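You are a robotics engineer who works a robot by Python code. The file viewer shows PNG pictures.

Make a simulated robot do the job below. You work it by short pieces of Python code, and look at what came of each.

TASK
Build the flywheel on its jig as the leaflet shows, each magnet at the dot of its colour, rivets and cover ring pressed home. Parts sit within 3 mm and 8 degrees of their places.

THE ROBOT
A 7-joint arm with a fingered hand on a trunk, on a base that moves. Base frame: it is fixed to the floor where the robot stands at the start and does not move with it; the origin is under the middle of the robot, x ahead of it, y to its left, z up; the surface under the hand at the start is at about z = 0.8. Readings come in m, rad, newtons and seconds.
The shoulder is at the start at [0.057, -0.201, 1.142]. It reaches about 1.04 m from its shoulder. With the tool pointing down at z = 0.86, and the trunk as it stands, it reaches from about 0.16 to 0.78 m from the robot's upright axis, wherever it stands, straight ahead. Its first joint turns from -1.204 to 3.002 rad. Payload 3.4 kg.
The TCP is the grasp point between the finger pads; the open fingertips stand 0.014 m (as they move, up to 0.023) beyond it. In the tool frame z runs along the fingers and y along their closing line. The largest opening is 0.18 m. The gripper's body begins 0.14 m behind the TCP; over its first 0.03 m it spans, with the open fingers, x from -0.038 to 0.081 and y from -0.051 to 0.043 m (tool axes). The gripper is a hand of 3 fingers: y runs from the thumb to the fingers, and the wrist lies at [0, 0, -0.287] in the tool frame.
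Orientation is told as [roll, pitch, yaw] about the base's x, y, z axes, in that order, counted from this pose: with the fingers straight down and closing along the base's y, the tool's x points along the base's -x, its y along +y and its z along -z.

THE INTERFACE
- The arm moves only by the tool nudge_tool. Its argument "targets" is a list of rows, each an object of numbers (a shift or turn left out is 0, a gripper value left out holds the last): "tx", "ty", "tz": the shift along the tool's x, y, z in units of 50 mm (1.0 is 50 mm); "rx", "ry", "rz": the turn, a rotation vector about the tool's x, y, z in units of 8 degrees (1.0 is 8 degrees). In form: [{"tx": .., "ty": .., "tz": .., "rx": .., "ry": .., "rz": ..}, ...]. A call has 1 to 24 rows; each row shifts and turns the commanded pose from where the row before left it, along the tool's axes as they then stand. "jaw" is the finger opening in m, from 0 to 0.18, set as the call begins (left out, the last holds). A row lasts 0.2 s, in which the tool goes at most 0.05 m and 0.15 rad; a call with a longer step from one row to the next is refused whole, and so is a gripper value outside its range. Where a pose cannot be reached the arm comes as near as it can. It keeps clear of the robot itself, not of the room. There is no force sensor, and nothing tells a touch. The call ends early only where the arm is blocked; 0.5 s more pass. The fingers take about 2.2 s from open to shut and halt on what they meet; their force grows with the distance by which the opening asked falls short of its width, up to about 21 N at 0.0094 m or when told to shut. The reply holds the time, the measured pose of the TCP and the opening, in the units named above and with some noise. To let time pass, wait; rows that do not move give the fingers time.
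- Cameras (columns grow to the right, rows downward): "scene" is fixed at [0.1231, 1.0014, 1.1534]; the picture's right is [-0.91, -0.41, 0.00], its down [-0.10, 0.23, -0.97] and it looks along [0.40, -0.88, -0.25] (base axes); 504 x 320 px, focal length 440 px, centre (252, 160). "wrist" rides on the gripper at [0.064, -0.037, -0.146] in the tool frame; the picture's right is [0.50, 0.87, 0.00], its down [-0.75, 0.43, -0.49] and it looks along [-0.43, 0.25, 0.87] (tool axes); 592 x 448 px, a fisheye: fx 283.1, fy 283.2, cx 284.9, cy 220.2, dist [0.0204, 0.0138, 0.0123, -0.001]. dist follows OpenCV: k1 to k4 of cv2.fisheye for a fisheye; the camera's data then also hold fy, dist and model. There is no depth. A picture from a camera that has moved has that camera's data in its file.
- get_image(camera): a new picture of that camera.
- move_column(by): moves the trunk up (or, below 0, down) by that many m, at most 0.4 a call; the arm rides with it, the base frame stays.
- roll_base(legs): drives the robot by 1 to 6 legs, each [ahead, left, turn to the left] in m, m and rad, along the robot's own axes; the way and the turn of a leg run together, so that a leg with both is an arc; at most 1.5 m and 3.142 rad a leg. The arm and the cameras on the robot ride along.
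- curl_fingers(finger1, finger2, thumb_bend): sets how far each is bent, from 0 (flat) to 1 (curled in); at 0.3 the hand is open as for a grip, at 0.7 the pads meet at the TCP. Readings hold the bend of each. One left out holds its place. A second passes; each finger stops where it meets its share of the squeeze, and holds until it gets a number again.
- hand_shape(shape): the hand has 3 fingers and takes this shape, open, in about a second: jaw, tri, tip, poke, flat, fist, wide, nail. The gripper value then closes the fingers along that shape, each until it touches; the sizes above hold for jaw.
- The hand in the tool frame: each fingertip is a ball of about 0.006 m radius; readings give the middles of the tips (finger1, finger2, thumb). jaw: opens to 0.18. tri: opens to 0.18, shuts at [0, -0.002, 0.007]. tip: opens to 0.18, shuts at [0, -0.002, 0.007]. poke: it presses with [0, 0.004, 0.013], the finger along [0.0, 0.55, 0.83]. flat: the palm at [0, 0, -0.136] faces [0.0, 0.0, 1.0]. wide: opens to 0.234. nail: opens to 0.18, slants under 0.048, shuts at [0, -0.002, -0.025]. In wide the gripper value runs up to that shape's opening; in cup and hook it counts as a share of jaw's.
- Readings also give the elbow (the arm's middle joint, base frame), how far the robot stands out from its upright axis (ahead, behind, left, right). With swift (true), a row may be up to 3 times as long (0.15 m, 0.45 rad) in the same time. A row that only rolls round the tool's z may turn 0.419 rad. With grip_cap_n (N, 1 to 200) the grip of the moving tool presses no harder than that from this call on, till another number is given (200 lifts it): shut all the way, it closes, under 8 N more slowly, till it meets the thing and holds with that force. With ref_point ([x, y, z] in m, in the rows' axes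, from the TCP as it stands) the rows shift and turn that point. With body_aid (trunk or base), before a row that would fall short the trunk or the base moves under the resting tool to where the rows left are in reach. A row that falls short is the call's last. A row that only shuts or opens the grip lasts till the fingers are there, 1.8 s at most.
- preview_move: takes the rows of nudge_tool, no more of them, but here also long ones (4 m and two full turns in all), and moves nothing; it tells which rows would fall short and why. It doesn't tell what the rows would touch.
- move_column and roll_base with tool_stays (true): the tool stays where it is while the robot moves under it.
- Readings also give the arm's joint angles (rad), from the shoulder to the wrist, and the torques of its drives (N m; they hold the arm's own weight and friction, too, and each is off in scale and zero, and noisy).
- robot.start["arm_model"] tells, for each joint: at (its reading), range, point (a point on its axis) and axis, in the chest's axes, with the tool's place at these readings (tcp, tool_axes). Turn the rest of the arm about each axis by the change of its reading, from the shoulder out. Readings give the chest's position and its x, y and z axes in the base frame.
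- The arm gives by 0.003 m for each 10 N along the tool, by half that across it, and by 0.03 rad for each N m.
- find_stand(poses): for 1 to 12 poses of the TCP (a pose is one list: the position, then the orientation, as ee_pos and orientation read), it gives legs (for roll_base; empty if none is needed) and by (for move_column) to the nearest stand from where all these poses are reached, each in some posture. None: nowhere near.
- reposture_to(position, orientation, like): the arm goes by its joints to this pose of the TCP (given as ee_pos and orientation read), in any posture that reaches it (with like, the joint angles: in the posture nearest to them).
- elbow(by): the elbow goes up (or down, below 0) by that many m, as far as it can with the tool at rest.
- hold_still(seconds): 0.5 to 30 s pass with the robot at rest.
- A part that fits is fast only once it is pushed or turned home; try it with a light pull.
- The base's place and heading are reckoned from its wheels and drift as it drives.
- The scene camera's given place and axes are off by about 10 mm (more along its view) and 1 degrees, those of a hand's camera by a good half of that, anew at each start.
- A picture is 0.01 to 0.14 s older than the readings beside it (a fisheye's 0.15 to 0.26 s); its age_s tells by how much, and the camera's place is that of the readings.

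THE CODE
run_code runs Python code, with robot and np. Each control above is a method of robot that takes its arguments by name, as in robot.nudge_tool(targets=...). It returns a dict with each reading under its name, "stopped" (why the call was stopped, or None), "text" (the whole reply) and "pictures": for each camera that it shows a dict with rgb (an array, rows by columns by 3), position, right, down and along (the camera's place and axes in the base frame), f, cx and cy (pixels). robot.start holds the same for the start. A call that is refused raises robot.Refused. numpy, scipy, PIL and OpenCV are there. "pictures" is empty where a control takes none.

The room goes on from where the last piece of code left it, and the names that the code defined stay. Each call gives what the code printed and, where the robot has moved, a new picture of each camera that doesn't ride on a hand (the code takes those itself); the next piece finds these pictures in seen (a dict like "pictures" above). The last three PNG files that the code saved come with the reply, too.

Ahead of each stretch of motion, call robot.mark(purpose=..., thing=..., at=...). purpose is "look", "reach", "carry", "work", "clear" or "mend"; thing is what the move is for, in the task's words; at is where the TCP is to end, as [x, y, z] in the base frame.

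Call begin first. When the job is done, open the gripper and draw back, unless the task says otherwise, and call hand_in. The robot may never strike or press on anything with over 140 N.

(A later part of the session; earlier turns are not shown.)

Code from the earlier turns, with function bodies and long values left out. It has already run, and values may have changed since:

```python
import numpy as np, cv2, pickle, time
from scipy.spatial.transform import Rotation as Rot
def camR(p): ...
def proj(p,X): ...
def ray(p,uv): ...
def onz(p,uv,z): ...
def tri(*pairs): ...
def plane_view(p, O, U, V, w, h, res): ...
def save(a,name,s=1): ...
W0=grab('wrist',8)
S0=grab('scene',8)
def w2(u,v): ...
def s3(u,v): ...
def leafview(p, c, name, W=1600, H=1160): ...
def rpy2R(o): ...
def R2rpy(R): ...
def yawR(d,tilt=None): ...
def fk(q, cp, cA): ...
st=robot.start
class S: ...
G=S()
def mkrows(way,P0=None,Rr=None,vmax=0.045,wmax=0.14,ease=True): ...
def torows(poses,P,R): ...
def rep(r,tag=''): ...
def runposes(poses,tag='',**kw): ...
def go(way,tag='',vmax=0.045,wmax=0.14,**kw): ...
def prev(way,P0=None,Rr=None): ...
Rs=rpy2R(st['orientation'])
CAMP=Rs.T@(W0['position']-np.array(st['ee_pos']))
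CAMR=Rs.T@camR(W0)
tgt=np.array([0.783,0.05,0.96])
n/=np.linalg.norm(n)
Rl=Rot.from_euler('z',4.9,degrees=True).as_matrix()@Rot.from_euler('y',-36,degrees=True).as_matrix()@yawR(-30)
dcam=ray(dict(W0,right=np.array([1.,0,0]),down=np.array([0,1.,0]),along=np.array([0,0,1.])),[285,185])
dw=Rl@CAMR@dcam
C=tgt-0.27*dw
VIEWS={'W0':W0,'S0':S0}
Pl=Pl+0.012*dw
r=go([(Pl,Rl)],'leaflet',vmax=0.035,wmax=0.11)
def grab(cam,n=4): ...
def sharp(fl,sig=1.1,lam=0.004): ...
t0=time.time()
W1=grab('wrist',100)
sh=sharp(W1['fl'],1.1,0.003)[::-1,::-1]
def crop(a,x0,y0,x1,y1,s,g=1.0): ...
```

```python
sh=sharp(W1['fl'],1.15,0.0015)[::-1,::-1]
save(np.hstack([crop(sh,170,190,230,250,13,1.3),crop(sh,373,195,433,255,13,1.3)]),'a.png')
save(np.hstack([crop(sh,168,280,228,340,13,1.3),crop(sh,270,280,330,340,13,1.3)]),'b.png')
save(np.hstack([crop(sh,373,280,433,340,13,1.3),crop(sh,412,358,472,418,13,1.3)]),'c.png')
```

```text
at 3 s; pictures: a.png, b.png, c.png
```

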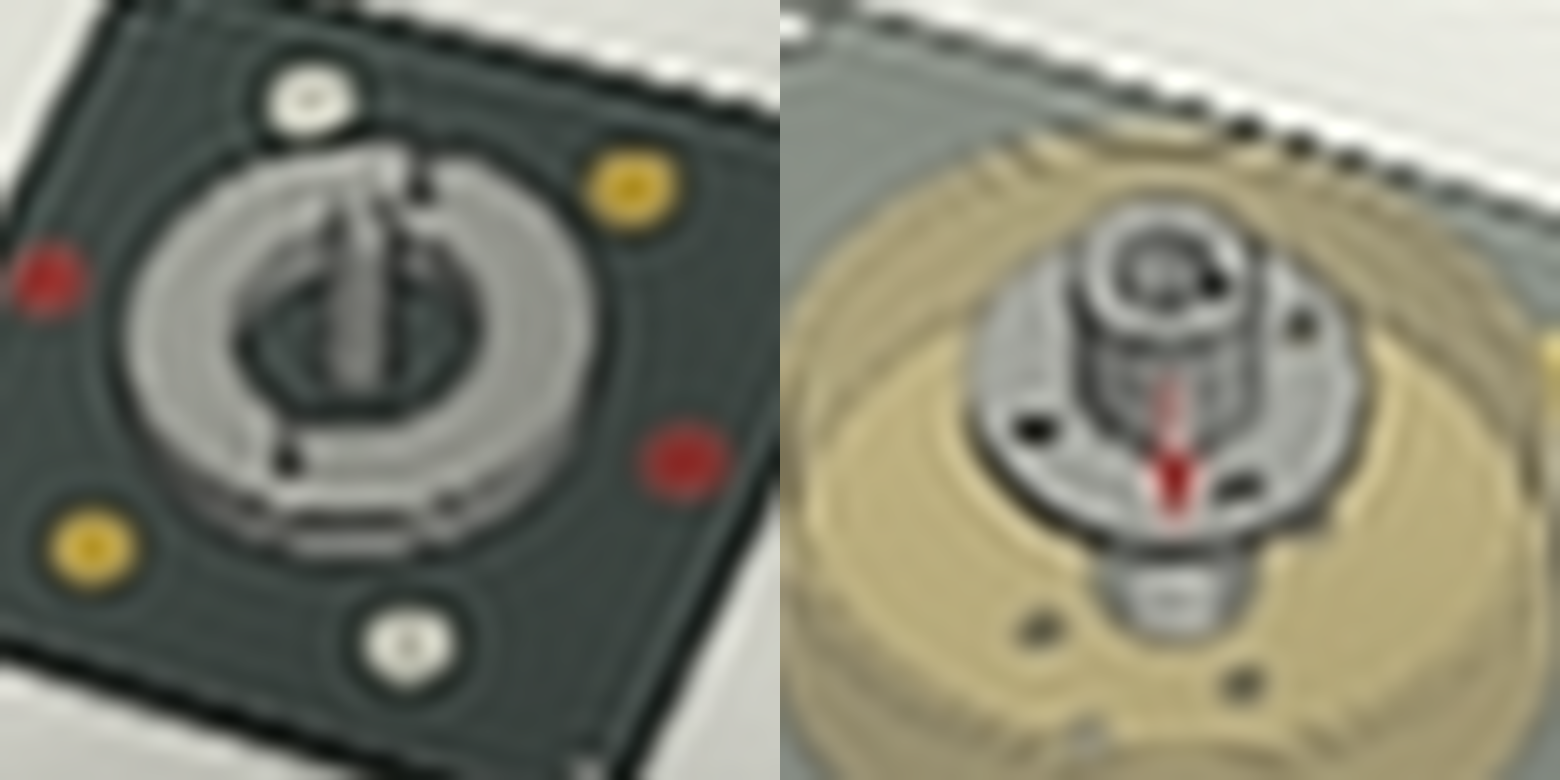

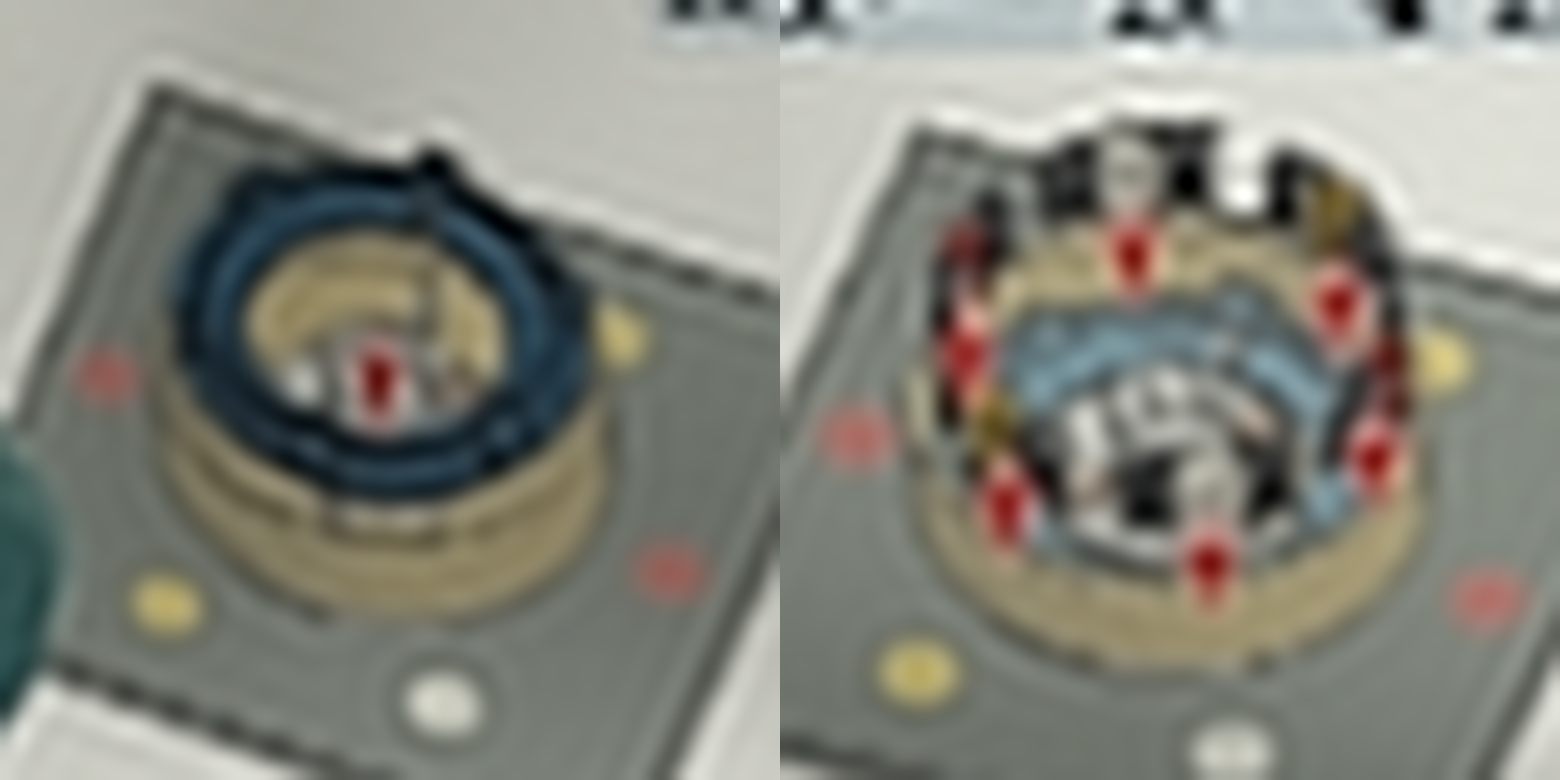

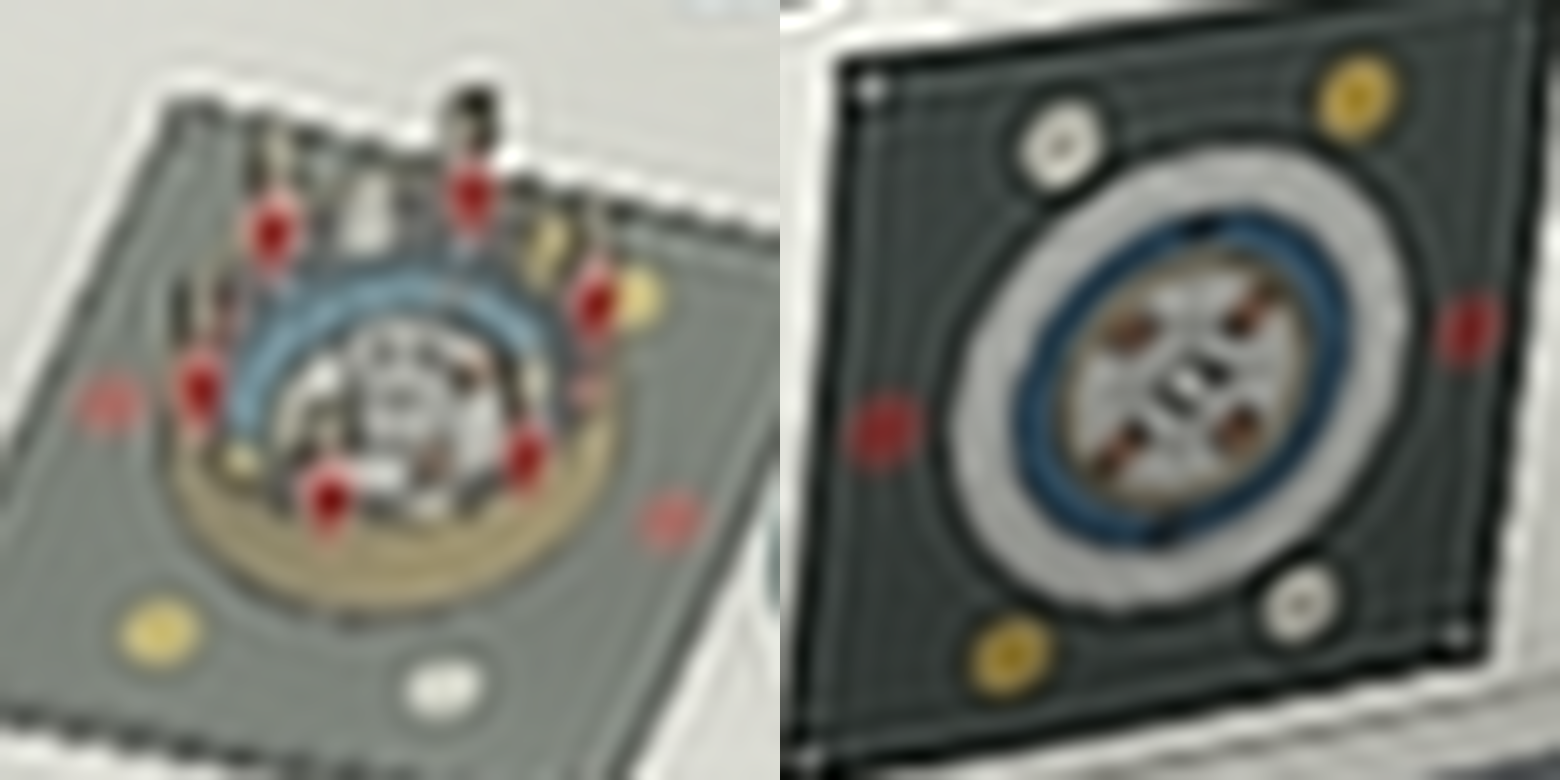

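```python
for p,rd in((W0,st),(W1,G.last)):
    Rm=rpy2R(rd['orientation']); print(Rm.T@(p['position']-np.array(rd['ee_pos']))); print(np.round(Rm.T@camR(p),4))
    P,Rk,_=fk(rd['joint angles'],np.array(rd['chest position']),rd['chest axes']); print('fk',P-np.array(rd['ee_pos']), np.degrees(Rot.from_matrix(Rk@Rm.T).as_rotvec()))
S0=grab('scene',30); VIEWS['S0']=S0
save(crop(S0['fl'],245,125,395,215,10),'a.png')
save(crop(S0['fl'],80,170,345,300,6),'b.png')
print('hub',onz(S0,s3(1056,434),0.805),'cup',onz(S0,s3(1071,485),0.835),'blue',onz(S0,s3(879,490),0.806),'cover',onz(S0,s3(897,443),0.806))
```

```text
[ 0.06586187 -0.03816588 -0.1464    ]
[[ 0.501  -0.7541 -0.4247]
 [ 0.8654  0.4354  0.2478]
 [-0.0019 -0.4917  0.8708]]
fk [-0.00474984  0.002118    0.00220003] [-0.13911157 -0.09262782  0.02774922]
[ 0.06450902 -0.03629021 -0.14576048]
[[ 4.993e-01 -7.540e-01 -4.267e-01]
 [ 8.664e-01  4.349e-01  2.453e-01]
 [ 6.000e-04 -4.922e-01  8.705e-01]]
fk [-0.00289133  0.00253033  0.00413696] [-0.15322608 -0.30555397 -0.16610465]
hub [ 0.43710752 -0.57459125  0.805     ] cup [ 0.34995708 -0.2221196   0.835     ] blue [ 0.54485578 -0.23280446  0.806     ] cover [ 0.5962451  -0.44424704  0.806     ]
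at 3 s; pictures: a.png, b.png
```

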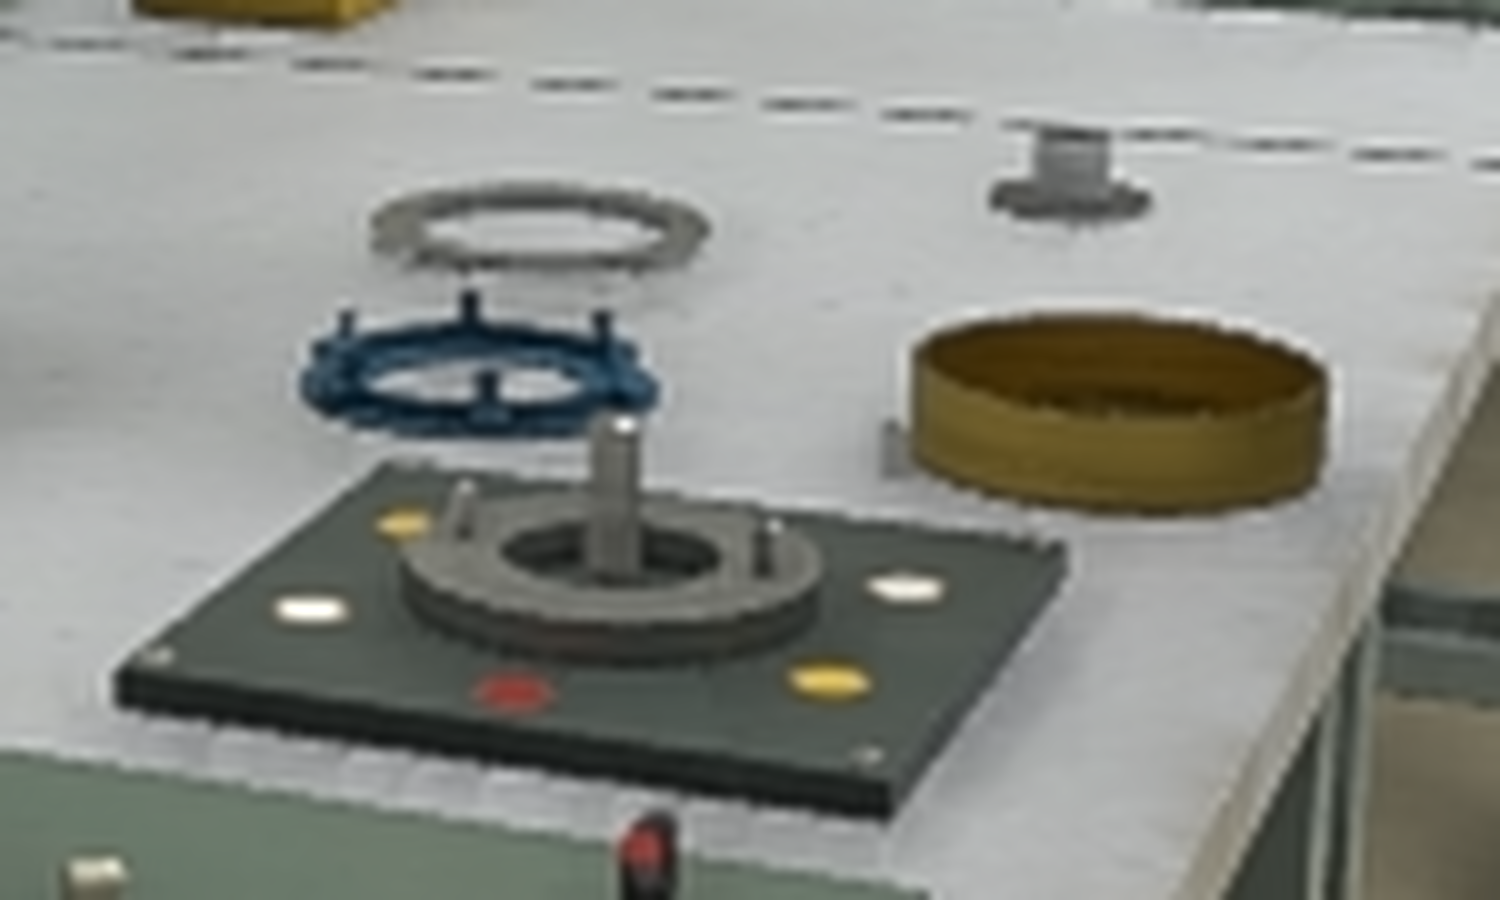

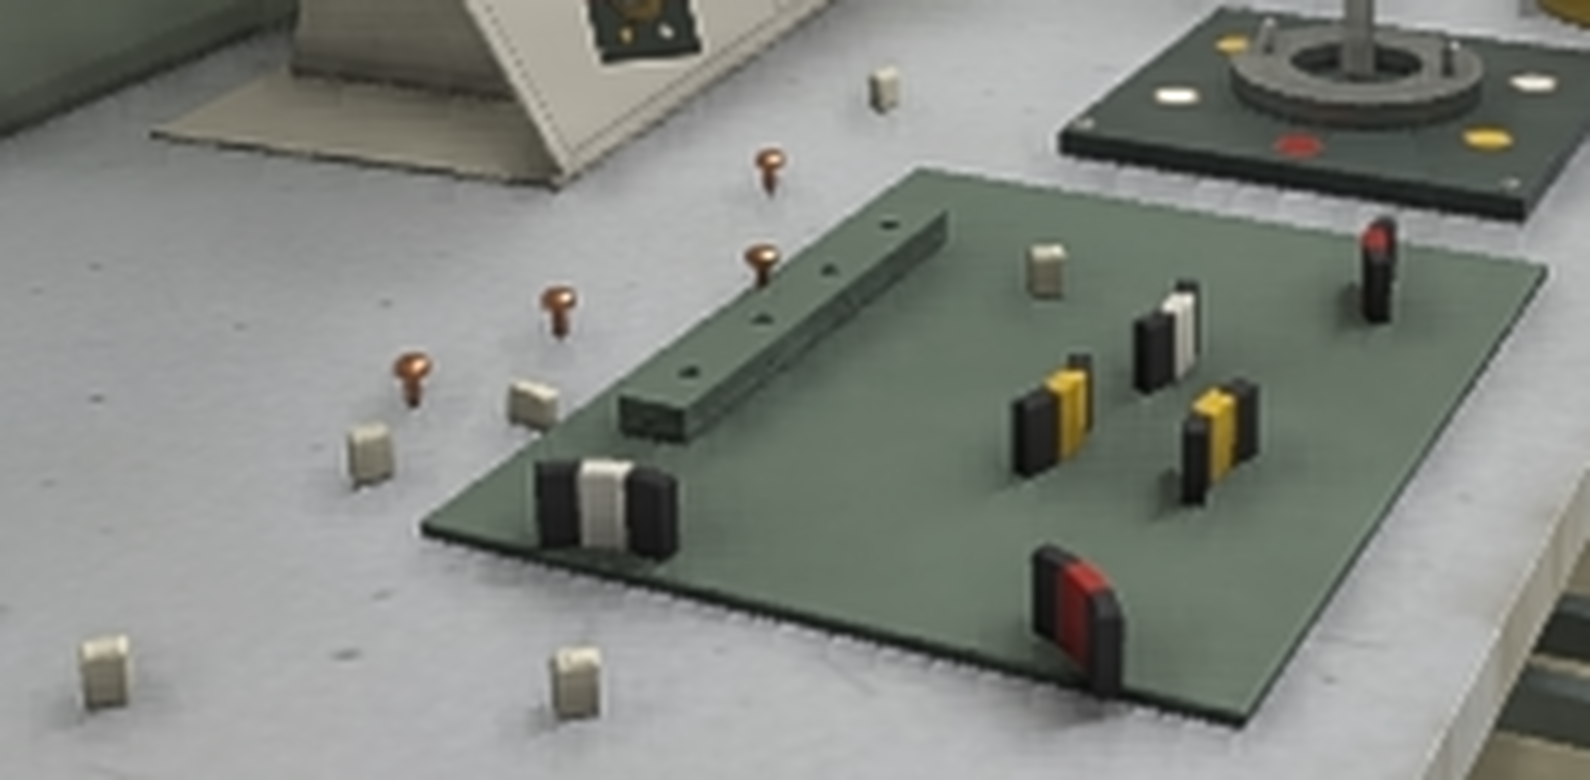

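```python
robot.mark(purpose='reach',thing='flywheel cup',at=[0.335,-0.215,0.825])
r=go([([0.335,-0.213,0.94],yawR(-47))],'above cup',vmax=0.04,wmax=0.11)
print(r['joint angles'],r['elbow'])
W2=grab('wrist',20); VIEWS['W2']=W2
W2['sh']=sharp(W2['fl'],1.1,0.008)
save(crop(W2['sh'],0,0,592,448,2.5),'a.png')
Rm=rpy2R(r['orientation']);print(Rm.T@(W2['position']-np.array(r['ee_pos'])),G.R.T@(W2['position']-G.P))
```

```text
above cup t=7.5 pos=[ 0.4304 -0.1511  0.9636] err_mm=[95.4 61.9 23.6] rpy=[  5.4  -6.8 -41.9] rerr=[-0.93 -8.63  5.43] w=0.1798 stop=None
[2.962, 0.49, -2.552, 2.515, 2.103, -0.78, 0.454] [0.1835, -0.366, 1.4681]
[ 0.06640317 -0.03716713 -0.14480609] [ 0.05800128  0.05422381 -0.1554    ]
at 8 s; pictures: scene, a.png
```

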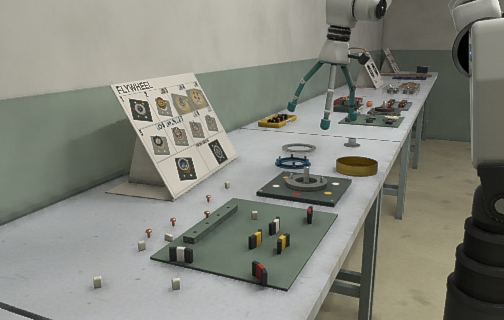

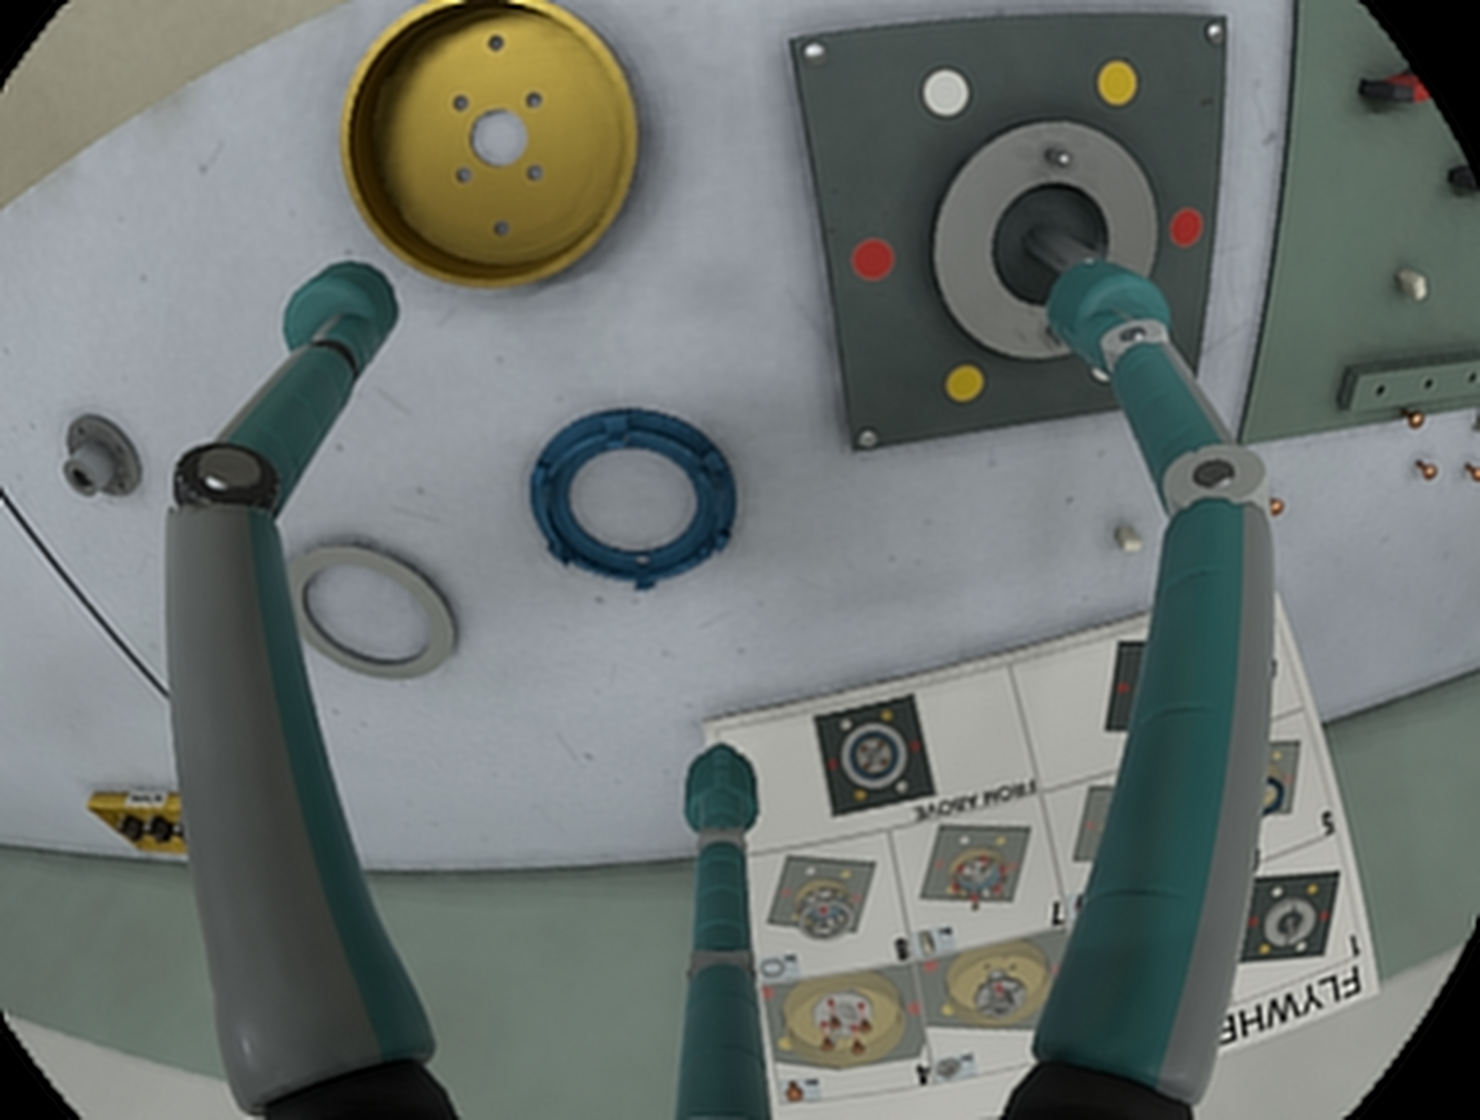

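```python
print(r['text'])
def toolpose(p):
    Rt=camR(p)@CAMR0.T; return p['position']-Rt@CAMP0,Rt
CAMP0=np.array([0.064,-0.037,-0.146]); 
_r=np.array([0.5,0.866,0]);_a=np.array([-0.4264,0.2462,0.8704]); CAMR0=np.stack([_r,np.cross(_a,_r),_a],1); u,s,vt=np.linalg.svd(CAMR0); CAMR0=u@vt
for p in (W0,W1,W2):
    P,Rt=toolpose(p); print(P,np.degrees(R2rpy(Rt)))
print(r['ee_pos'],np.degrees(r['orientation']))
for n,uv in dict(cup=(498,137),hub=(103,455),blue=(634,497),cover=(372,611)).items(): print(n,onz(W2,(np.array(uv)+.5)/2.5-.5,0.806))
for n,uv in dict(sp1=(884,110),sp2=(1046,297),sp3=(532,425),sp4=(371,483),sp5=(104,708),sp6=(576,718),r1=(769,195),r3=(560,338),r4=(414,408),mr=(1376,320),mw=(1170,380),my=(1055,465),my2=(1220,485),mw2=(605,550),mr2=(1075,665)).items():
    print(n,np.round(onz(S0,(np.array(uv)+.5)/6-.5+[80,170],0.806),3))
```

```text
clock: 7.5
ee_pos: [0.4304, -0.1511, 0.9636]
orientation: [0.094, -0.119, -0.731]
gripper_width: 0.1798
shape: jaw
bend: [0.3, 0.3, 0.3]
fingertips: [[0.0835, 0.048, 0.007], [-0.0827, 0.0473, 0.0069], [-0.0002, -0.0954, 0.0072]]
joint angles: [2.962, 0.49, -2.552, 2.515, 2.103, -0.78, 0.454]
joint torques: [5.33, -3.83, 7.37, -6.03, -0.41, 0.06, 0.15]
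elbow: [0.1835, -0.366, 1.4681]
out of reach, approached as far as the arm can: row 10 (row 10: joint 1, 3, 4 at its end (1 is at the shoulder); short by 0.04 m and 0.052 rad)
joints allow a turn about the tool's z of: [2.443, -3.491]
trunk travel left (down, up): [-0.25, 0.292]
robot x, y, heading: [-0.0029, 0.0, -0.0]
stands out: [0.533, 0.255, 0.238, 0.453]
chest position: [0.0394, -0.0033, 1.1443]
chest axes: [[0.992, 0.0003, -0.1259], [0.0001, 1.0, 0.0034], [0.1259, -0.0034, 0.992]]
[ 0.46315499 -0.0461052   1.09334231] [0.07303626 0.09415182 0.00783489]
[0.70849496 0.04392545 1.02223505] [ 19.98755708 -30.24602283 -30.5909624 ]
[ 0.42884905 -0.1494741   0.96220793] [  5.49056164  -6.81609847 -41.90455585]
[0.4304, -0.1511, 0.9636] [  5.38580327  -6.81819776 -41.88321482]
cup [ 0.33971487 -0.2133738   0.806     ]
hub [ 0.41324488 -0.50319218  0.806     ]
blue [ 0.51755483 -0.20351552  0.806     ]
cover [ 0.55951628 -0.37973188  0.806     ]
sp1 [0.616 0.066 0.806]
sp2 [0.47  0.226 0.806]
sp3 [0.571 0.385 0.806]
sp4 [0.591 0.437 0.806]
sp5 [0.573 0.565 0.806]
sp6 [0.464 0.52  0.806]
r1 [0.608 0.176 0.806]
r3 [0.602 0.325 0.806]
r4 [0.612 0.39  0.806]
mr [0.36  0.198 0.806]
mw [0.405 0.273 0.806]
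my [0.414 0.344 0.806]
my2 [0.365 0.336 0.806]
mw2 [0.506 0.444 0.806]
mr2 [0.363 0.447 0.806]
at 8 s; pictures: none, as the robot has not moved
```

```python
G.P,G.R=toolpose(W2)
def pv(p,c,z,half,res=0.0002,key='fl'):
    n=int(round(2*half/res))
    jj,ii=np.meshgrid(np.arange(n)-(n-1)/2,np.arange(n)-(n-1)/2)
    X=np.stack([c[0]-ii*res,c[1]-jj*res,np.full_like(ii,z)],-1)
    uv=proj(p,X).astype(np.float32)
    src=p[key] if key in p else p['rgb'].astype(np.float32)
    return cv2.remap(np.ascontiguousarray(src),uv[...,0],uv[...,1],cv2.INTER_CUBIC),X
def dot(p,uv,z,rad,it=3):
    """centre pixel of a flat disc that differs from its surround"""
    c=onz(p,np.array(uv,float),z)
    for k in range(it):
        im,X=pv(p,c,z,rad*1.7,rad/30)
        d=np.linalg.norm(X[...,:2]-c[:2],axis=-1)
        fg=np.median(im[d<rad*0.5],0); bg=np.median(im[(d>rad*1.35)&(d<rad*1.65)],0)
        v=fg-bg; a=((im-bg)@v/(v@v)); a=np.clip((a-0.3)/0.4,0,1)*(d<rad*1.45)
        c=(X*a[...,None]).sum((0,1))/a.sum(); rr=np.sqrt(a.sum()/np.pi)*rad/30
    return proj(p,c),rr
def u25(u,v): return (np.array([u,v],float)+.5)/2.5-.5
OBS={}  # (view,name)->uv
for n,uv in dict(Wn=(653,126),Yn=(738,181),Rl=(730,277),Wf=(646,320),Yf=(563,273),Rr=(563,175)).items():
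    q,rr=dot(W0,w2(*uv),0.815,0.009); OBS['W0',n]=q; print(n,q,rr,onz(W0,q,0.815))
for n,uv in dict(Wn=(946,93),Yn=(1117,83),Rl=(1186,228),Yf=(964,383),Rr=(873,259)).items():
    q,rr=dot(W2,u25(*uv),0.815,0.009); OBS['W2',n]=q; print(n,q,rr,onz(W2,q,0.815), tri((W0,OBS['W0',n]),(W2,q)))
```

```text
Wn [326.30794189  62.65119992] 0.008665807 [ 0.35435818 -0.04036054  0.815     ]
Yn [368.63219083  90.3573564 ] 0.008701547 [0.35404003 0.03431129 0.815     ]
Rl [364.76447858 138.25249231] 0.008518281 [0.41860037 0.07156598 0.815     ]
Wf [322.61721246 159.82992715] 0.008735152 [0.48314239 0.03416185 0.815     ]
Yf [281.25791277 136.32798548] 0.008686643 [ 0.48330815 -0.04024618  0.815     ]
Rr [280.99697447  87.25187313] 0.008465361 [ 0.41908103 -0.07747488  0.815     ]
Wn [377.95127303  36.64209589] 0.008611227 [ 0.35557994 -0.04160918  0.815     ] (array([ 0.35496965, -0.04083451,  0.81436495]), [array([-0.6,  0.2]), array([ 0.5, -0.7])])
Yn [446.52293371  32.74067172] 0.008661396 [0.35514006 0.03270119 0.815     ] (array([0.35457189, 0.03440017, 0.81301466]), [array([-0.5,  0.2]), array([ 0.4, -0.7])])
Rl [474.12537473  90.55661655] 0.008485964 [0.41879072 0.06987336 0.815     ] (array([0.41916486, 0.07218783, 0.8123388 ]), [array([-0.3,  0.1]), array([ 0.3, -0.4])])
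Yf [385.51217203 152.96035877] 0.008543888 [ 0.48247963 -0.0413472   0.815     ] (array([ 0.48408326, -0.04008898,  0.81170845]), [array([-0.1,  0. ]), array([ 0.1, -0.1])])
Rr [348.73544721 103.37676649] 0.008405063 [ 0.41933399 -0.07838484  0.815     ] (array([ 0.41938927, -0.07781956,  0.81394655]), [array([-0.3,  0. ]), array([ 0.3, -0.3])])
at 8 s; pictures: none, as the robot has not moved
```

```python
robot.mark(purpose='reach',thing='flywheel cup',at=[0.34,-0.214,0.825])
r=robot.roll_base(legs=[[-0.085,0.15,0]],tool_stays=True)
print(r['text']); G.last=r
W3=grab('wrist',12); VIEWS['W3']=W3
G.P,G.R=toolpose(W3); print(G.P,np.degrees(R2rpy(G.R)))
prev([([0.34,-0.214,0.90],yawR(-47)),([0.34,-0.214,0.82],yawR(-47)),([0.34,-0.214,0.90],yawR(-47)),([0.419,0,0.90],yawR(-30)),([0.419,0,0.84],yawR(-30))])
for n in ['Wn','Yn','Rl','Yf','Rr']:
    X=onz(W2,OBS['W2',n],0.812); q,rr=dot(W3,proj(W3,X),0.812,0.0088); print(n,(onz(W3,q,0.812)-X)*1e3)
```

```text
clock: 11.6
ee_pos: [0.4288, -0.1527, 0.9634]
orientation: [0.094, -0.119, -0.732]
gripper_width: 0.1798
shape: jaw
bend: [0.3, 0.3, 0.3]
fingertips: [[0.0835, 0.048, 0.007], [-0.0827, 0.0473, 0.0069], [-0.0002, -0.0954, 0.0072]]
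joint angles: [2.796, 0.979, -2.564, 2.262, 1.862, -1.19, 0.129]
joint torques: [7.46, -9.13, 11.57, -3.71, -0.71, 0.22, 0.19]
elbow: [0.0981, -0.3656, 1.3346]
trunk travel left (down, up): [-0.25, 0.292]
robot x, y, heading: [-0.0864, 0.1502, -0.002]
stands out: [0.617, 0.279, 0.264, 0.601]
chest position: [-0.0443, 0.1421, 1.1438]
chest axes: [[0.992, 0.0002, -0.1261], [0.0004, 1.0, 0.0046], [0.1261, -0.0046, 0.992]]
[ 0.42999822 -0.15195009  0.96222485] [  5.26030957  -6.75795982 -41.85906974]
every row is in reach
fingertips at the last pose, as now bent (base frame): [[0.372, 0.083, 0.834], [0.515, 0.0, 0.834], [0.371, -0.083, 0.834]]
Wn [ 3.79925844 -1.87771752  0.        ]
Yn [ 3.94125306 -1.83103871  0.        ]
Rl [ 4.09564864 -1.75855347  0.        ]
Yf [ 4.18293706 -1.90244504  0.        ]
Rr [ 3.85433483 -2.00602539  0.        ]
at 12 s; pictures: scene
```

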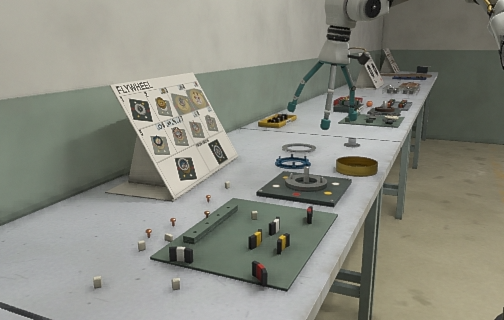

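```python
def look(name,n=16,show=True,s=2.5):
    p=grab('wrist',n); p['sh']=sharp(p['fl'],1.1,0.008*16/n if n<16 else 0.008); VIEWS[name]=p; p['stand']=G.stand
    P,Rt=toolpose(p); print(name,'cam-tool',np.round(P,4),'minus cmd',np.round((P-G.P)*1e3,2),np.round(np.degrees(Rot.from_matrix(Rt@G.R.T).as_rotvec()),2))
    if show: save(crop(p['sh'],0,0,592,448,s),name+'.png')
    return p
for k in('W0','W1','W2'): VIEWS[k]['stand']=0
G.stand=1; W3['stand']=1
_rep=rep
def rep(r,tag=''):
    _rep(r,tag)
    for l in r['text'].split('\n'):
        if 'out of reach' in l or 'block' in l or 'short' in l: print('!!',l); r['stopped']=r['stopped'] or 'short'
    print('   q',r['joint angles'],'tips',r['fingertips'],'bend',r['bend'])
r=go([([0.3437,-0.2153,0.89],yawR(-47))],'above cup',vmax=0.025,wmax=0.05,jaw=0.15)
W4=look('W4')
```

```text
above cup t=13.4 pos=[ 0.3418 -0.2147  0.8907] err_mm=[-1.9  0.6  0.7] rpy=[  0.1  -0.2 -47. ] rerr=[-0.13 -0.2  -0.04] w=0.1482 stop=None
   q [2.56, 1.405, -2.361, 2.379, 1.696, -1.529, 0.169] tips [[0.07, 0.0408, 0.0062], [-0.0708, 0.0409, 0.0077], [-0.0002, -0.0819, 0.0069]] bend [0.37, 0.37, 0.37]
W4 cam-tool [ 0.3425 -0.2144  0.8897] minus cmd [-1.15  0.95 -0.35] [-0.21 -0.14 -0.03]
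at 13 s; pictures: scene, W4.png
```

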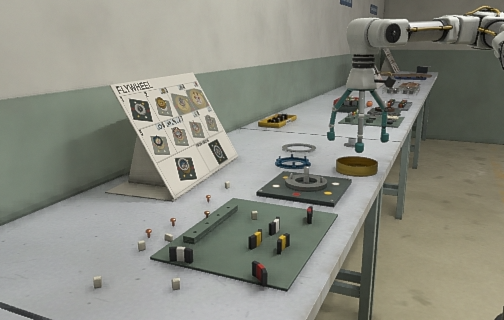

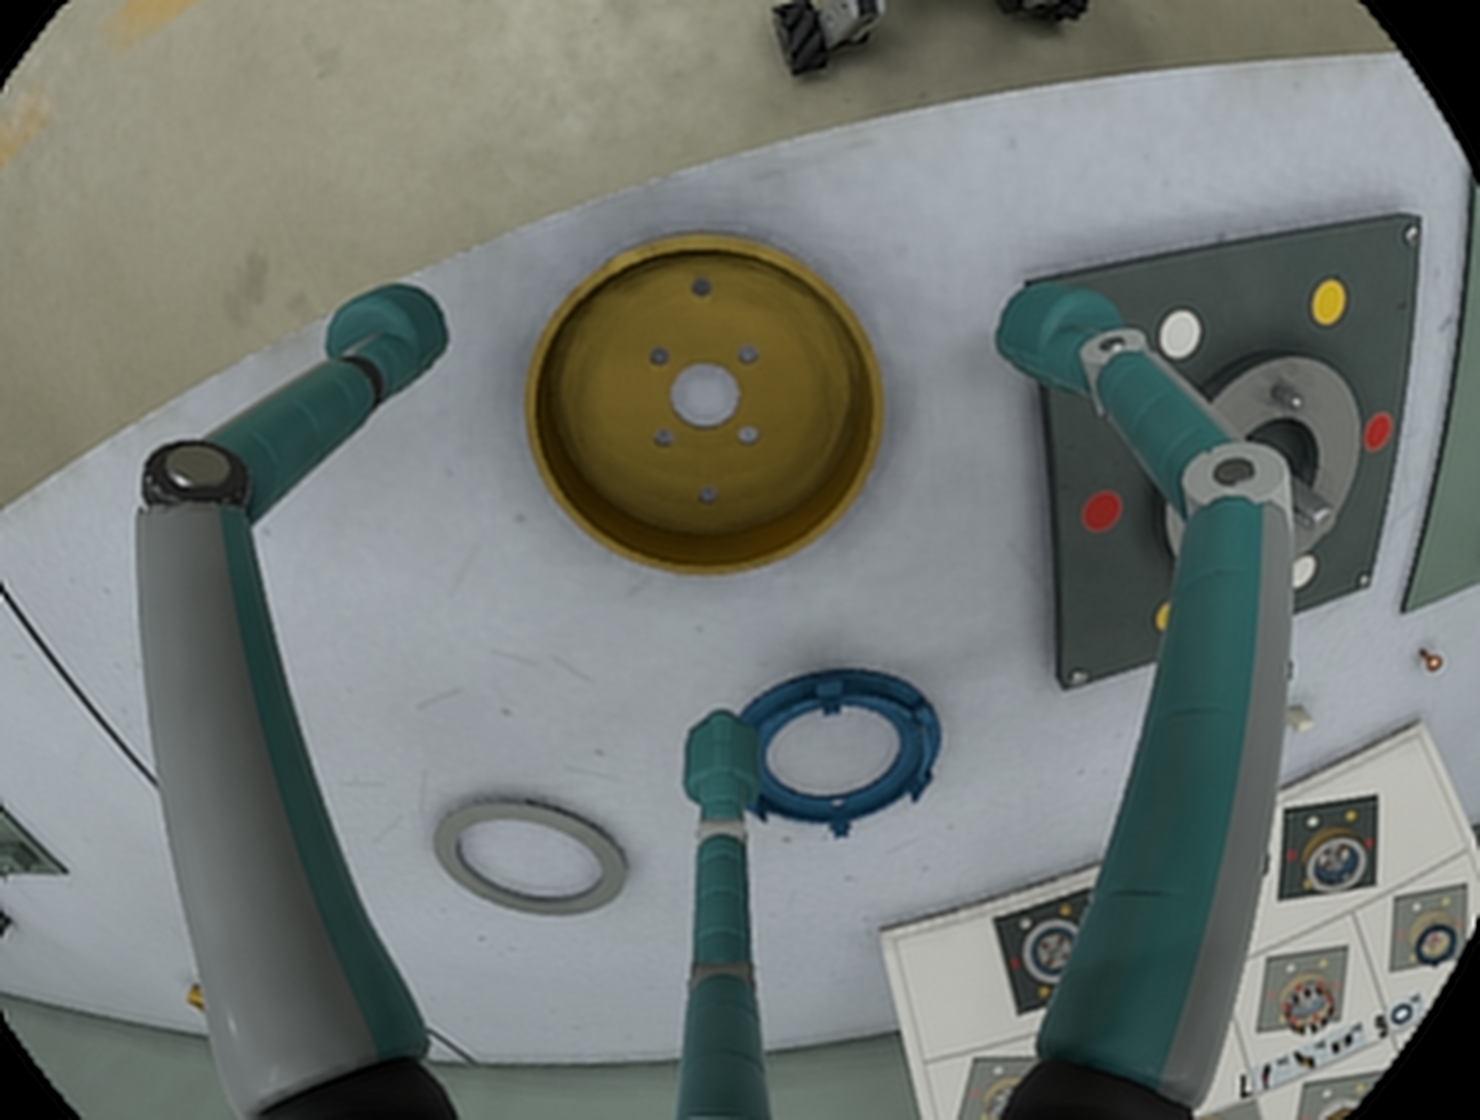

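```python
def overlay(p,pts,box,s,name=None,curves=(),key='sh',g=1.0,col=(255,0,0)):
    x0,y0,x1,y1=[int(b) for b in box]; x0=max(x0,0); y0=max(y0,0)
    im=np.ascontiguousarray(crop(p[key] if key in p else p['rgb'],x0,y0,x1,y1,s,g))
    f=lambda uv:((np.asarray(uv)-[x0,y0]+.5)*s-.5)
    for X in pts:
        a=f(proj(p,X)); cv2.drawMarker(im,(int(round(a[0])),int(round(a[1]))),col,cv2.MARKER_CROSS,10,1)
    for C in curves:
        a=f(proj(p,C)); cv2.polylines(im,[np.round(a*16).astype(np.int32)],False,col,1,cv2.LINE_AA,4)
    if name: save(im,name)
    return im
def circ(c,r,R=np.eye(3),n=72):
    t=np.linspace(0,2*np.pi,n+1); return np.asarray(c)+r*(np.cos(t)[:,None]*R[:,0]+np.sin(t)[:,None]*R[:,1])
def sph(p,c,r):
    d=c-p['position']; d/=np.linalg.norm(d); a=np.cross(d,[0.3,0.5,0.8]); a/=np.linalg.norm(a); return circ(c,r,np.stack([a,np.cross(d,a),d],1))
ims=[]
for p in (W1,W4):
    if 'sh' not in p: p['sh']=sharp(p['fl'],1.1,0.004)
    P,Rt=toolpose(p); row=[]
    for t in p['read']['fingertips']:
        X=P+Rt@np.array(t); uv=np.round(proj(p,X))
        row.append(overlay(p,[X],(uv[0]-32,uv[1]-26,uv[0]+32,uv[1]+38),8,curves=[sph(p,X,0.006)],g=1.4))
    ims.append(np.hstack(row))
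save(np.vstack(ims),'a.png')
```

```text
at 13 s; pictures: a.png
```

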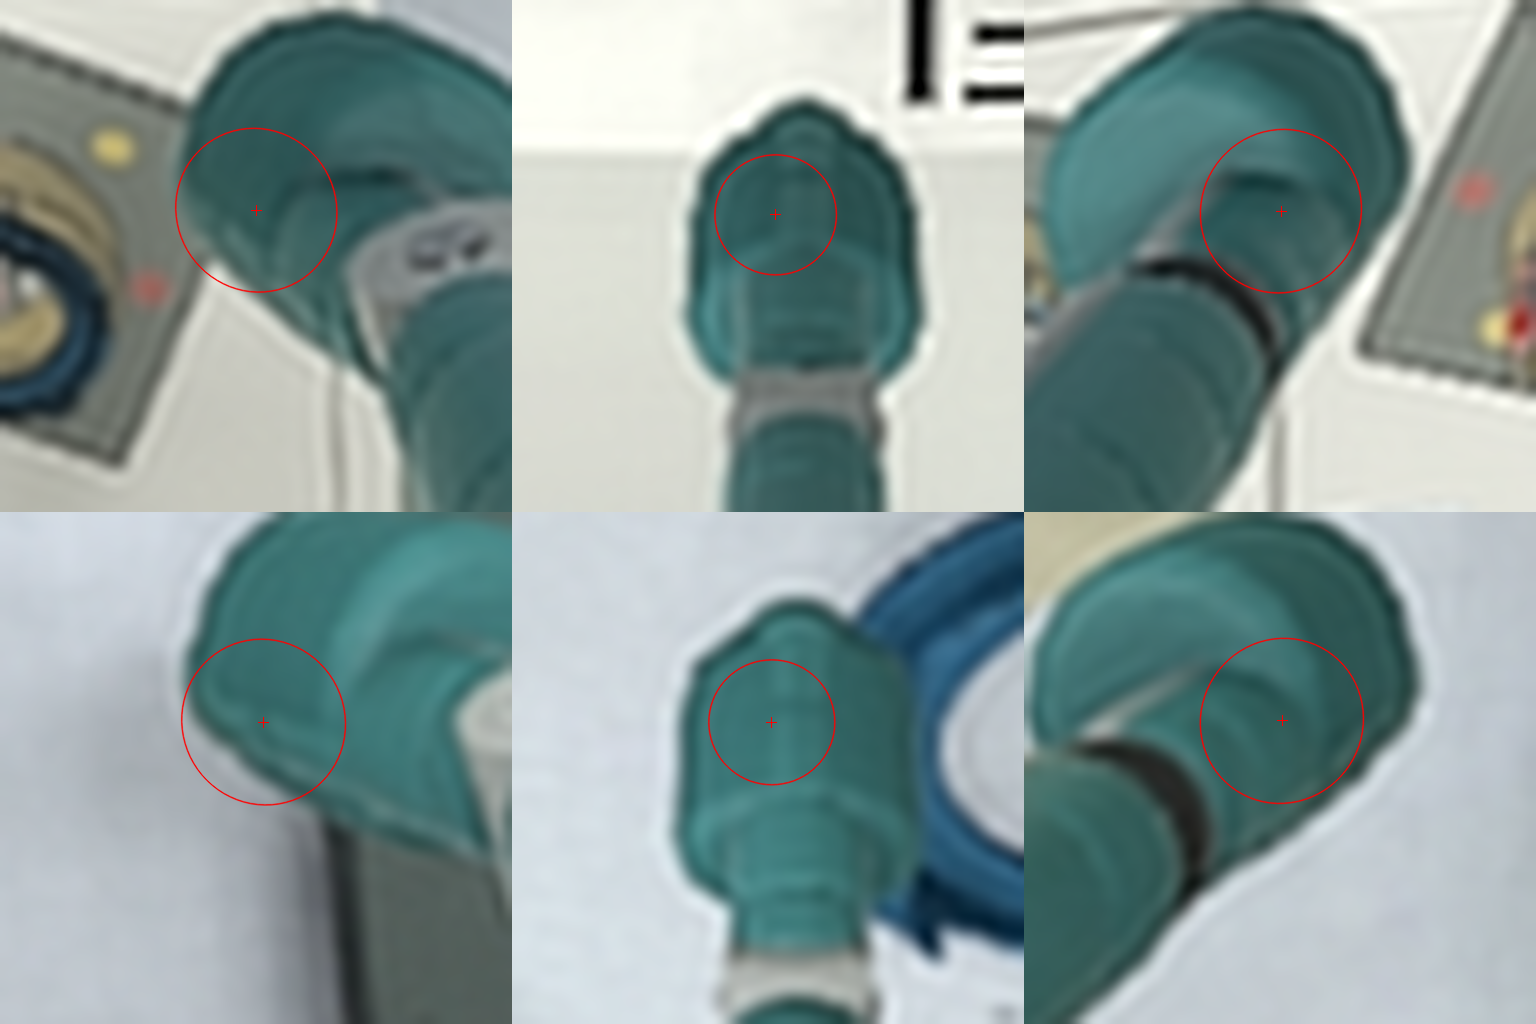

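```python
for k in('W0',): 
    VIEWS[k]['fl']=VIEWS[k]['rgb'].astype(np.float32)
for p in VIEWS.values():
    if p.get('model')=='fisheye' and 'sh' not in p: p['sh']=sharp(p['fl'],1.1,0.012)
for n,uv in dict(Wn=(1180,334),Yn=(1329,302),Rl=(1378,432),Rr=(1102,511)).items():
    q,rr=dot(W4,u25(*uv),0.812,0.0086); OBS['W4',n]=q; print(n,rr,onz(W4,q,0.812))
for n in ['Wn','Yn','Rl','Yf','Rr']:
    X=onz(W2,OBS['W2',n],0.812)+[0.004,-0.002,0]; OBS['W3',n]=dot(W3,proj(W3,X),0.812,0.0086)[0]
h4=dict(cpn=(701,287),cpf=(707,494),c1=(659,356),c2=(748,354),c3=(748,434),c4=(663,437),cc=(705,394))
h2=dict(cpn=(496,43),cpf=(501,228),c1=(460,103),c2=(534,100),c3=(535,173),c4=(463,175),cc=(498,137))
for n in h4:
    rad=0.011 if n=='cc' else 0.003
    OBS['W4',n],r4=dot(W4,u25(*h4[n]),0.805,rad); OBS['W2',n],r2=dot(W2,u25(*h2[n]),0.805,rad); OBS['W3',n],r3=dot(W3,u25(*h2[n]),0.805,rad)
    print(n,r4,r2,tri((W3,OBS['W3',n]),(W4,OBS['W4',n])))
# leaflet plane from W1 & W2
def u26r(u,v): return np.array([591,447])-((np.array([u,v],float)+.5)/2.6-.5)
L={'BR':(u26r(1342,1048),u25(704,722),w2(285,401)),'BL':(u26r(413,1098),None,w2(679,551)),'TL':(u26r(398,393),u25(1380,993),w2(627,850))}
LP={}
for n,(a,b,c) in L.items():
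    LP[n],e=tri((W1,a),(W0,c)); print(n,LP[n],e)
LO=LP['BL']; LU=LP['BR']-LP['BL']; LW=np.linalg.norm(LU); LU/=LW; LV=LP['TL']-LP['BL']; LV-=LU*(LV@LU); LH=np.linalg.norm(LV); LV/=LH; print(LW,LH)
def lview(p,off=np.zeros(3)):
    q=dict(p); q['rgb']=p['fl']; return plane_view(q,LO+LU*LW/2+LV*LH/2+off,LU,-LV,880,640,0.0005)
LI={'W0':lview(W0),'W1':lview(W1),'W2':lview(W2),'W4':lview(W4,np.array([0.004,-0.002,0]))}
save(np.vstack([np.hstack([LI['W0'],LI['W1']]),np.hstack([LI['W2'],LI['W4']])]).clip(0,255).astype(np.uint8),'a.png')
```

```text
Wn 0.00867811 [ 0.35611307 -0.04364661  0.812     ]
Yn 0.008758338 [0.35620709 0.03130604 0.812     ]
Rl 0.0084724035 [0.42033539 0.06848445 0.812     ]
Rr 0.008400724 [ 0.41980255 -0.08101002  0.812     ]
cpn 0.0028876986 0.0028319727 (array([ 0.30490249, -0.20810899,  0.79228255]), [array([ 0.8, -1. ]), array([-0.8,  1.2])])
cpf 0.0027615419 0.0029026293 (array([ 0.38170239, -0.22979427,  0.78850118]), [array([ 0.9, -0.9]), array([-0.9,  1.1])])
c1 0.0029221063 0.002888084 (array([ 0.32396309, -0.22960384,  0.79145833]), [array([ 0.7, -0.8]), array([-0.8,  1. ])])
c2 0.0027923037 0.002855783 (array([ 0.3322623 , -0.19979011,  0.79129103]), [array([ 0.8, -0.9]), array([-0.9,  1.1])])
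c3 0.002857111 0.0029130732 (array([ 0.3623091 , -0.20816867,  0.78872416]), [array([ 0.7, -0.8]), array([-0.7,  0.9])])
c4 0.0028076954 0.0029067136 (array([ 0.35399527, -0.23801356,  0.7900443 ]), [array([ 0.8, -0.8]), array([-0.9,  1. ])])
cc 0.010801102 0.010476665 (array([ 0.34361086, -0.21881857,  0.78762003]), [array([ 0.6, -0.6]), array([-0.6,  0.8])])
BR [ 0.71886484 -0.21303114  0.79238676] [array([ 0.5, -2.9]), array([-1.3,  1.4])]
BL [0.69092382 0.22545949 0.76707809] [array([-0.4, -0.1]), array([0.2, 0.1])]
TL [0.80424113 0.20439493 1.06260324] [array([ 1.3, -0.2]), array([-0.8,  0.1])]
0.4401082365044069 0.31397262183027386
at 13 s; pictures: a.png
```

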